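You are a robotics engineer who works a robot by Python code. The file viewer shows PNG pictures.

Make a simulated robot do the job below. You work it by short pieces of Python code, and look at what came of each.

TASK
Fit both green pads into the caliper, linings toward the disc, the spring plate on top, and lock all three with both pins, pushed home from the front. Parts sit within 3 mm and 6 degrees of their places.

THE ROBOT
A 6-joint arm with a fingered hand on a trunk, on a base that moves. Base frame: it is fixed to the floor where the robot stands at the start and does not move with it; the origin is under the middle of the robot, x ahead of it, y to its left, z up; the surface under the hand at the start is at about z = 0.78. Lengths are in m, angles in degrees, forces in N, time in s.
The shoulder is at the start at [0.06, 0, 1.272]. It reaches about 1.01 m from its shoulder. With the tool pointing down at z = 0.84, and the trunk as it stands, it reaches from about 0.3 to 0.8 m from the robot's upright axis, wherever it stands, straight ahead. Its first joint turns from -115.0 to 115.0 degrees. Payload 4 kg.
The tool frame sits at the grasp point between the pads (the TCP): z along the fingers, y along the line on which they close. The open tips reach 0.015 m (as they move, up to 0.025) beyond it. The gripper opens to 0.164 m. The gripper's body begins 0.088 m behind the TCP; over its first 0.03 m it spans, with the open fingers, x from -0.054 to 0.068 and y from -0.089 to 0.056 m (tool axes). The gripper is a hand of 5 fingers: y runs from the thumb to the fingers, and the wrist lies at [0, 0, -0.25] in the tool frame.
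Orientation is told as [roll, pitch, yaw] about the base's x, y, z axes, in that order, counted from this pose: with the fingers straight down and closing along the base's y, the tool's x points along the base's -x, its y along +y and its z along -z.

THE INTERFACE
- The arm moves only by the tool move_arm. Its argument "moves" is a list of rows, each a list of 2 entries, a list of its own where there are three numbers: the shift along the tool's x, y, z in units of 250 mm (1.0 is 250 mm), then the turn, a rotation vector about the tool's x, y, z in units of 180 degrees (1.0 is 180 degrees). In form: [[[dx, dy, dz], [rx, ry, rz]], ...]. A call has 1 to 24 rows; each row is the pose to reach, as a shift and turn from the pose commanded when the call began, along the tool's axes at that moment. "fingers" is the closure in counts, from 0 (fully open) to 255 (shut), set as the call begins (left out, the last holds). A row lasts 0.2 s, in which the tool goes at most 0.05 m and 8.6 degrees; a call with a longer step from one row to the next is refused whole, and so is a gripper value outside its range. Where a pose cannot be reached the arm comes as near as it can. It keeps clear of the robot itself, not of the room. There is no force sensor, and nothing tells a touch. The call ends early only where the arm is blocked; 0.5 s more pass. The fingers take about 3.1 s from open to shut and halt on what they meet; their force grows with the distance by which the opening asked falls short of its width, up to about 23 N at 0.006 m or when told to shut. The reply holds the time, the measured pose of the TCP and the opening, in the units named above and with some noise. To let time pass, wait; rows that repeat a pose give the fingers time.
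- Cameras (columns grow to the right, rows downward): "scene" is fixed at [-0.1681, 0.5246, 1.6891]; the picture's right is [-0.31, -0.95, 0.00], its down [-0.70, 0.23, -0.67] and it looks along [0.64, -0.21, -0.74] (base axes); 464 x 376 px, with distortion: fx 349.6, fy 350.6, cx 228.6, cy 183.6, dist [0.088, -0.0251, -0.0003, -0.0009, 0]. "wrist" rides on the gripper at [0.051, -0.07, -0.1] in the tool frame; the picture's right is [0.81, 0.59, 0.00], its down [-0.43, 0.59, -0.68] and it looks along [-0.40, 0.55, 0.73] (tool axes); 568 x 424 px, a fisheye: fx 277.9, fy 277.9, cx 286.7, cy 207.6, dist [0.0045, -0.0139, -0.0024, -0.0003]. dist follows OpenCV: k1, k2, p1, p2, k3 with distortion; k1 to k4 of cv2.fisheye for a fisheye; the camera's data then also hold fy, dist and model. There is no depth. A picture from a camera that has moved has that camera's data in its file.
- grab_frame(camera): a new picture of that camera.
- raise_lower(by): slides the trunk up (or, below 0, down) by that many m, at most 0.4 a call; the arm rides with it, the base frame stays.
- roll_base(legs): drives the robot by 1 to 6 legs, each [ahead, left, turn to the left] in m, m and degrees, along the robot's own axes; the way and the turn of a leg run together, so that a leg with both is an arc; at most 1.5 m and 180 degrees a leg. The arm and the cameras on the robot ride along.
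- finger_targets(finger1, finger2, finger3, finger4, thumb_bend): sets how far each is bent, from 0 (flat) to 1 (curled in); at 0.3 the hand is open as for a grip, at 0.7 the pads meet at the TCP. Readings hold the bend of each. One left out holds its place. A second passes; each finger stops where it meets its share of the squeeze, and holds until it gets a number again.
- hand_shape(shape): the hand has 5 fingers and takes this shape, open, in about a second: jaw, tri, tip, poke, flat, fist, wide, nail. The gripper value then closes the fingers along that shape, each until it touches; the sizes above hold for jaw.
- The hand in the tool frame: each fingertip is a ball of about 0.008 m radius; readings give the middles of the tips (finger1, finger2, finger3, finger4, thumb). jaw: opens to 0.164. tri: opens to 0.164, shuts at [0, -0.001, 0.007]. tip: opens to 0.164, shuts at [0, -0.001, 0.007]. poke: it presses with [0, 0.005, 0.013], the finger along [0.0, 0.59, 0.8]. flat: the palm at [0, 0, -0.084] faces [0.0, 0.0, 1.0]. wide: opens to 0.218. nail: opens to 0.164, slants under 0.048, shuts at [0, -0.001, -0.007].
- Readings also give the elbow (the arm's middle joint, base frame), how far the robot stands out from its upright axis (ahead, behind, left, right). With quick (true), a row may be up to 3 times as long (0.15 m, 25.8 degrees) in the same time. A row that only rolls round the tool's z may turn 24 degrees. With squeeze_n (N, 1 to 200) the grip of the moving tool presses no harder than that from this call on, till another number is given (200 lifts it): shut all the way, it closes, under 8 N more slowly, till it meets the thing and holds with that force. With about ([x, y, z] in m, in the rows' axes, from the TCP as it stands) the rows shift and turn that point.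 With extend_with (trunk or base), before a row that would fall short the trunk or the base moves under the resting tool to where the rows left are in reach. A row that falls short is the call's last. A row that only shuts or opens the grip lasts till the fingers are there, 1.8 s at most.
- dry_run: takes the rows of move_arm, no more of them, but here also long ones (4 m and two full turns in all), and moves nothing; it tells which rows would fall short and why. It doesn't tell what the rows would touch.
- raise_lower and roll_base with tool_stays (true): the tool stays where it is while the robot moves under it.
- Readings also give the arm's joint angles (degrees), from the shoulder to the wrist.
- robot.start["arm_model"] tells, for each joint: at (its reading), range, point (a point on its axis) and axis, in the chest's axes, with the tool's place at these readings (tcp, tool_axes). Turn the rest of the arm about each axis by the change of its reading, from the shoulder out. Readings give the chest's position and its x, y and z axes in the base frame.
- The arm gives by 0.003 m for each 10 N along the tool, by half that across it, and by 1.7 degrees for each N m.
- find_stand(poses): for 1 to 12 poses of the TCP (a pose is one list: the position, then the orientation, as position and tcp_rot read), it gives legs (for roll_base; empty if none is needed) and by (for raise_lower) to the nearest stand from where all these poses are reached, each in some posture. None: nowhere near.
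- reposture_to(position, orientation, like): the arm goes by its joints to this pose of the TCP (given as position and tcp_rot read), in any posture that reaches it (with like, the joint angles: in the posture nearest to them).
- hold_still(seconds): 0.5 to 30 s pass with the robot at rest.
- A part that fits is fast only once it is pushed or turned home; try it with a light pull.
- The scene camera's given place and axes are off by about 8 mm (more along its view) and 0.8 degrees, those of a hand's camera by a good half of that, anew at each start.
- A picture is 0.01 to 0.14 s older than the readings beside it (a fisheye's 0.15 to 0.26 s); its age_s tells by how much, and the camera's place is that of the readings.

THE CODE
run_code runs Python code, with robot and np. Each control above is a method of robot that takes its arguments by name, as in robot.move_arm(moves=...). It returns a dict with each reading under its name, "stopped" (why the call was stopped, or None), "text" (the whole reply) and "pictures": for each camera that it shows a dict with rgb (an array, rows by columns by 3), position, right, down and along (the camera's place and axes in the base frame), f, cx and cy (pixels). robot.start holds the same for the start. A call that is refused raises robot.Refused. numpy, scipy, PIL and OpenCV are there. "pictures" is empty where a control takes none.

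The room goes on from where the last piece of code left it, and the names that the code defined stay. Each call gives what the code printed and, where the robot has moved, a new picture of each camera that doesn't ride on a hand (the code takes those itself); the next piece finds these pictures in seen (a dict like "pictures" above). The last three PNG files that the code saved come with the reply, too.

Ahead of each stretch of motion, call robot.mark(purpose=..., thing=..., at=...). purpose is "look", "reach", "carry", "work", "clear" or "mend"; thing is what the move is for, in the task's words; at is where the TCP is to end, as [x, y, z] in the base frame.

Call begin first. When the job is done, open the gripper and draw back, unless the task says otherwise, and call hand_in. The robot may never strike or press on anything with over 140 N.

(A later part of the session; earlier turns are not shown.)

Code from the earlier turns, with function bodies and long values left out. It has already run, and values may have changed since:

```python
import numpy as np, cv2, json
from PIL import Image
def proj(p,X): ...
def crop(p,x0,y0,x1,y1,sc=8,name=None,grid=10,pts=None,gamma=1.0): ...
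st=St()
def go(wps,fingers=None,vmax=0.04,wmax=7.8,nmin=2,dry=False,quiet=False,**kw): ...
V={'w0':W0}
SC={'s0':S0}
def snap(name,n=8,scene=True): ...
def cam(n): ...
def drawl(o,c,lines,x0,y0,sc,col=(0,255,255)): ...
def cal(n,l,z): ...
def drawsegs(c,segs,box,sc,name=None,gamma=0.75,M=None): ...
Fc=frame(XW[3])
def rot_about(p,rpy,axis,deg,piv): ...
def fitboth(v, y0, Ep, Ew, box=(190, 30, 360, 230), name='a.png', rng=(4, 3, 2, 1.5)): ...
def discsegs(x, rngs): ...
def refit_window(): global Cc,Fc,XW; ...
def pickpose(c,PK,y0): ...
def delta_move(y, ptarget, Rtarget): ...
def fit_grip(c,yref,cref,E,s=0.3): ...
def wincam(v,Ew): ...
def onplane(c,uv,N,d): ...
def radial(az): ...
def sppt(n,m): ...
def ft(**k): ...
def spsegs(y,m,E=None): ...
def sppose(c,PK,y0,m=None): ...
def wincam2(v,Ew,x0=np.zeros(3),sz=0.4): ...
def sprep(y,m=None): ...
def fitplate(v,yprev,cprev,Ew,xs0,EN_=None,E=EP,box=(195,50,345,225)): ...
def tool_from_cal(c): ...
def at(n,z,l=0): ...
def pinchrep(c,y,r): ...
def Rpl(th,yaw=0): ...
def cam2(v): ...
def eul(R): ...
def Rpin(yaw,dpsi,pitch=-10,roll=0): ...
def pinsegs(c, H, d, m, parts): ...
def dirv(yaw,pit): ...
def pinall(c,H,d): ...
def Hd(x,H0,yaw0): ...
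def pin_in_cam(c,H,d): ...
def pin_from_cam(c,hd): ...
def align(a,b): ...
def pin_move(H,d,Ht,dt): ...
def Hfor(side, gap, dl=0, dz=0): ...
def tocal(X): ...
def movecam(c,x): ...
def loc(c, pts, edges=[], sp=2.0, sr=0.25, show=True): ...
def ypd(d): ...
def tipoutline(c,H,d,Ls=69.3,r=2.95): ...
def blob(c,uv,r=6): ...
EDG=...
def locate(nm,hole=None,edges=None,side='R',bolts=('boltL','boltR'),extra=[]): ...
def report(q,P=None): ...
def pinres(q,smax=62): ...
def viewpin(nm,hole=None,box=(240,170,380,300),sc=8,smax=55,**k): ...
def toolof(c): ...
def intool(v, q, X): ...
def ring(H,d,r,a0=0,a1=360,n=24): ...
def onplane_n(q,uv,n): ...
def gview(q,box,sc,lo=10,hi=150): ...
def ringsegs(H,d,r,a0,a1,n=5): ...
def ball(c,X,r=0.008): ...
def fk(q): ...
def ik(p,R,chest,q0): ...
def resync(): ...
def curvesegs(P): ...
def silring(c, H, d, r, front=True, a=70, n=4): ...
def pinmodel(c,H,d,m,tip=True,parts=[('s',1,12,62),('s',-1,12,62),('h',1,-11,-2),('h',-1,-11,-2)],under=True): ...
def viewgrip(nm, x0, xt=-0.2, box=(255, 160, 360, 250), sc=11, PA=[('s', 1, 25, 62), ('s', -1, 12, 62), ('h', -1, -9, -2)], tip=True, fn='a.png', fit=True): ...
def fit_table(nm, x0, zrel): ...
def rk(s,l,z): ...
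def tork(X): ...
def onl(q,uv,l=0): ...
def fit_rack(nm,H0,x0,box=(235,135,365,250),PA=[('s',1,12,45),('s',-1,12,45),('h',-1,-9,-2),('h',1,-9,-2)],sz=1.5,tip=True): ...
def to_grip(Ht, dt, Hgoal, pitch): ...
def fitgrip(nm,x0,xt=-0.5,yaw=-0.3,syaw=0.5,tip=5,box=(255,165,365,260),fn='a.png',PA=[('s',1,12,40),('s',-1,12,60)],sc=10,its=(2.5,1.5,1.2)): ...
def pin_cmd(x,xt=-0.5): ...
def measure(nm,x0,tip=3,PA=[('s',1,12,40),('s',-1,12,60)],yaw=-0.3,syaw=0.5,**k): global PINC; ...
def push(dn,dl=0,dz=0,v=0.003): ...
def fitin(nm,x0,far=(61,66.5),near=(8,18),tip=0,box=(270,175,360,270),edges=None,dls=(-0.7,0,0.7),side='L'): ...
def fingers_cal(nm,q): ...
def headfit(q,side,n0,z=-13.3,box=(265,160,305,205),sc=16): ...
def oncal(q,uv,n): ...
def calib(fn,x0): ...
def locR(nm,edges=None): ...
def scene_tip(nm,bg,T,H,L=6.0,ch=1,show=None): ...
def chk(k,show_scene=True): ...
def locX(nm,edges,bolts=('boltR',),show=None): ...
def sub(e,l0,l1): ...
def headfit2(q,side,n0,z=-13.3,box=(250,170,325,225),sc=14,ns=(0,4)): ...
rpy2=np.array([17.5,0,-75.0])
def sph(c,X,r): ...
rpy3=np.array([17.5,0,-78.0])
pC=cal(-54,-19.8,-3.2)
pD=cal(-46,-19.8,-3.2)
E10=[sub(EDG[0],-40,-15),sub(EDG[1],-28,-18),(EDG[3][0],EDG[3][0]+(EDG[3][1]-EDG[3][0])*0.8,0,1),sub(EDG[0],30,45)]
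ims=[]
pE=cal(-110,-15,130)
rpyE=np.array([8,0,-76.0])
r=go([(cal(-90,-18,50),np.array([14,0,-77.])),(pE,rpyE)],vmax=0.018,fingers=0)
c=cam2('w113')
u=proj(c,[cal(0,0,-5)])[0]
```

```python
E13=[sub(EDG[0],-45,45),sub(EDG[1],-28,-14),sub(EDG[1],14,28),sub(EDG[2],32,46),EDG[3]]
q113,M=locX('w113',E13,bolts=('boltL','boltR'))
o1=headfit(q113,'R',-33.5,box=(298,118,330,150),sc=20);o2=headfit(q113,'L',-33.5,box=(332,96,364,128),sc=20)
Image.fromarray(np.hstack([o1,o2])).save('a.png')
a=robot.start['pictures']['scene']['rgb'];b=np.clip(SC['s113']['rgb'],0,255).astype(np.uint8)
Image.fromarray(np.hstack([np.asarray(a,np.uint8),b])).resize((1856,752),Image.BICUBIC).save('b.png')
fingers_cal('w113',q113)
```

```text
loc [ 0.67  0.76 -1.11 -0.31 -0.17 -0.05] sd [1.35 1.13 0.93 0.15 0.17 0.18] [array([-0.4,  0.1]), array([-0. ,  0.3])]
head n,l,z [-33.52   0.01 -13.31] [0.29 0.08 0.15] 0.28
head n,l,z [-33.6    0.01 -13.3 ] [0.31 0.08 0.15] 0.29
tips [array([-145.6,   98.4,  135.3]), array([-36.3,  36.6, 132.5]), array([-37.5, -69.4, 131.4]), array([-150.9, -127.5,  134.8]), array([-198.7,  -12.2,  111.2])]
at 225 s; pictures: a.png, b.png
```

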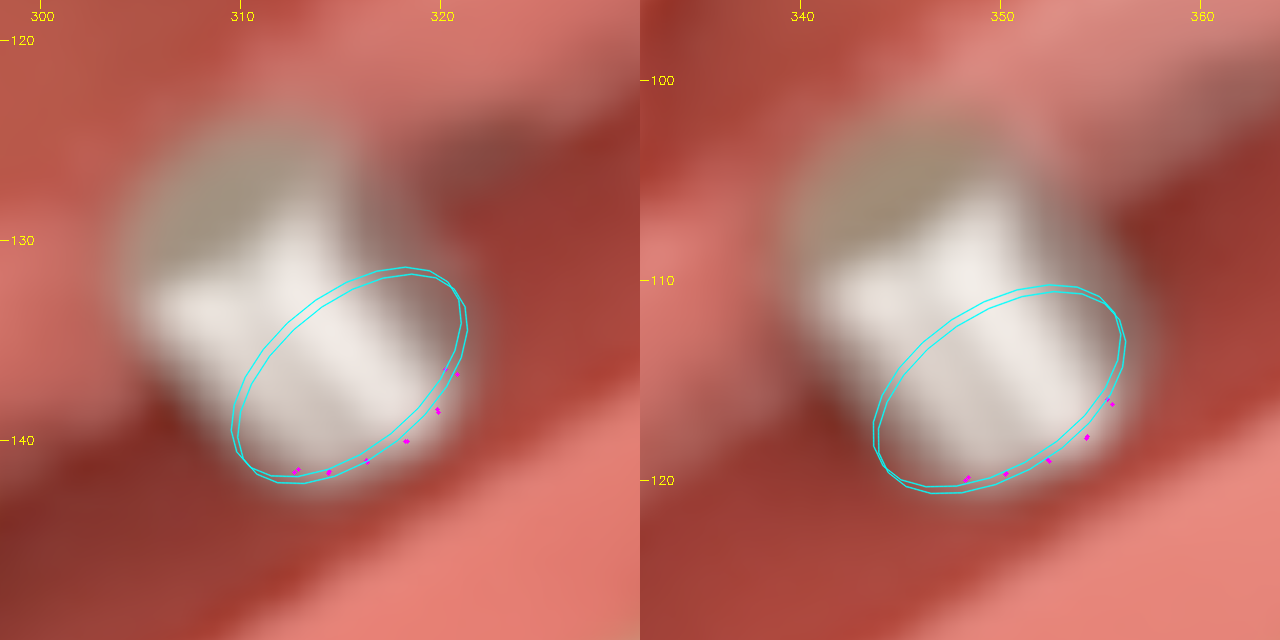

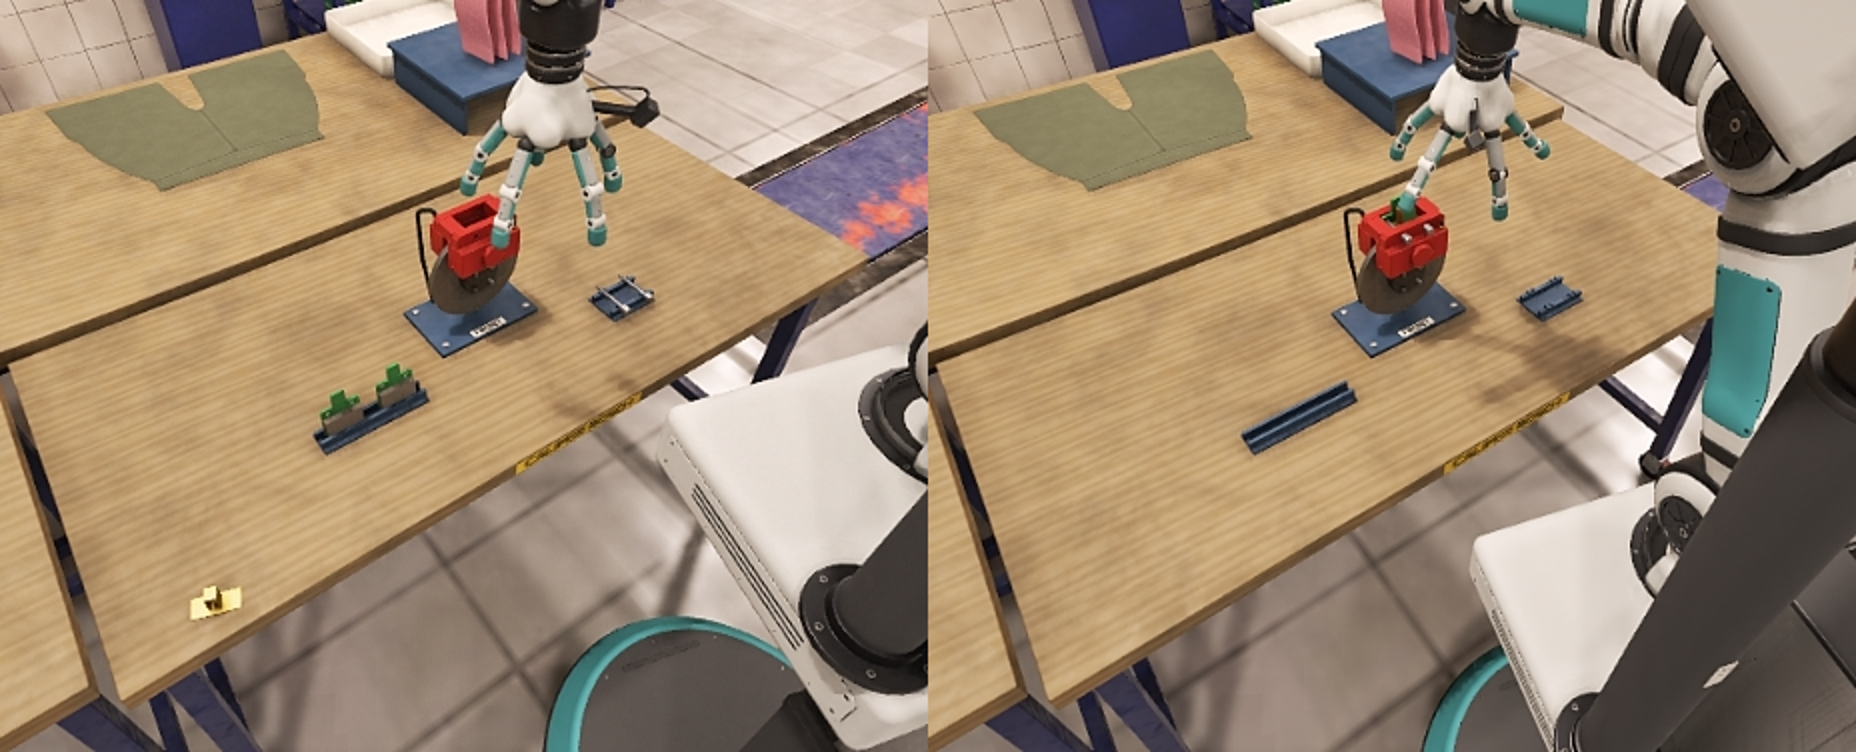

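Request:
hand_in()

```text
Handed in.
```

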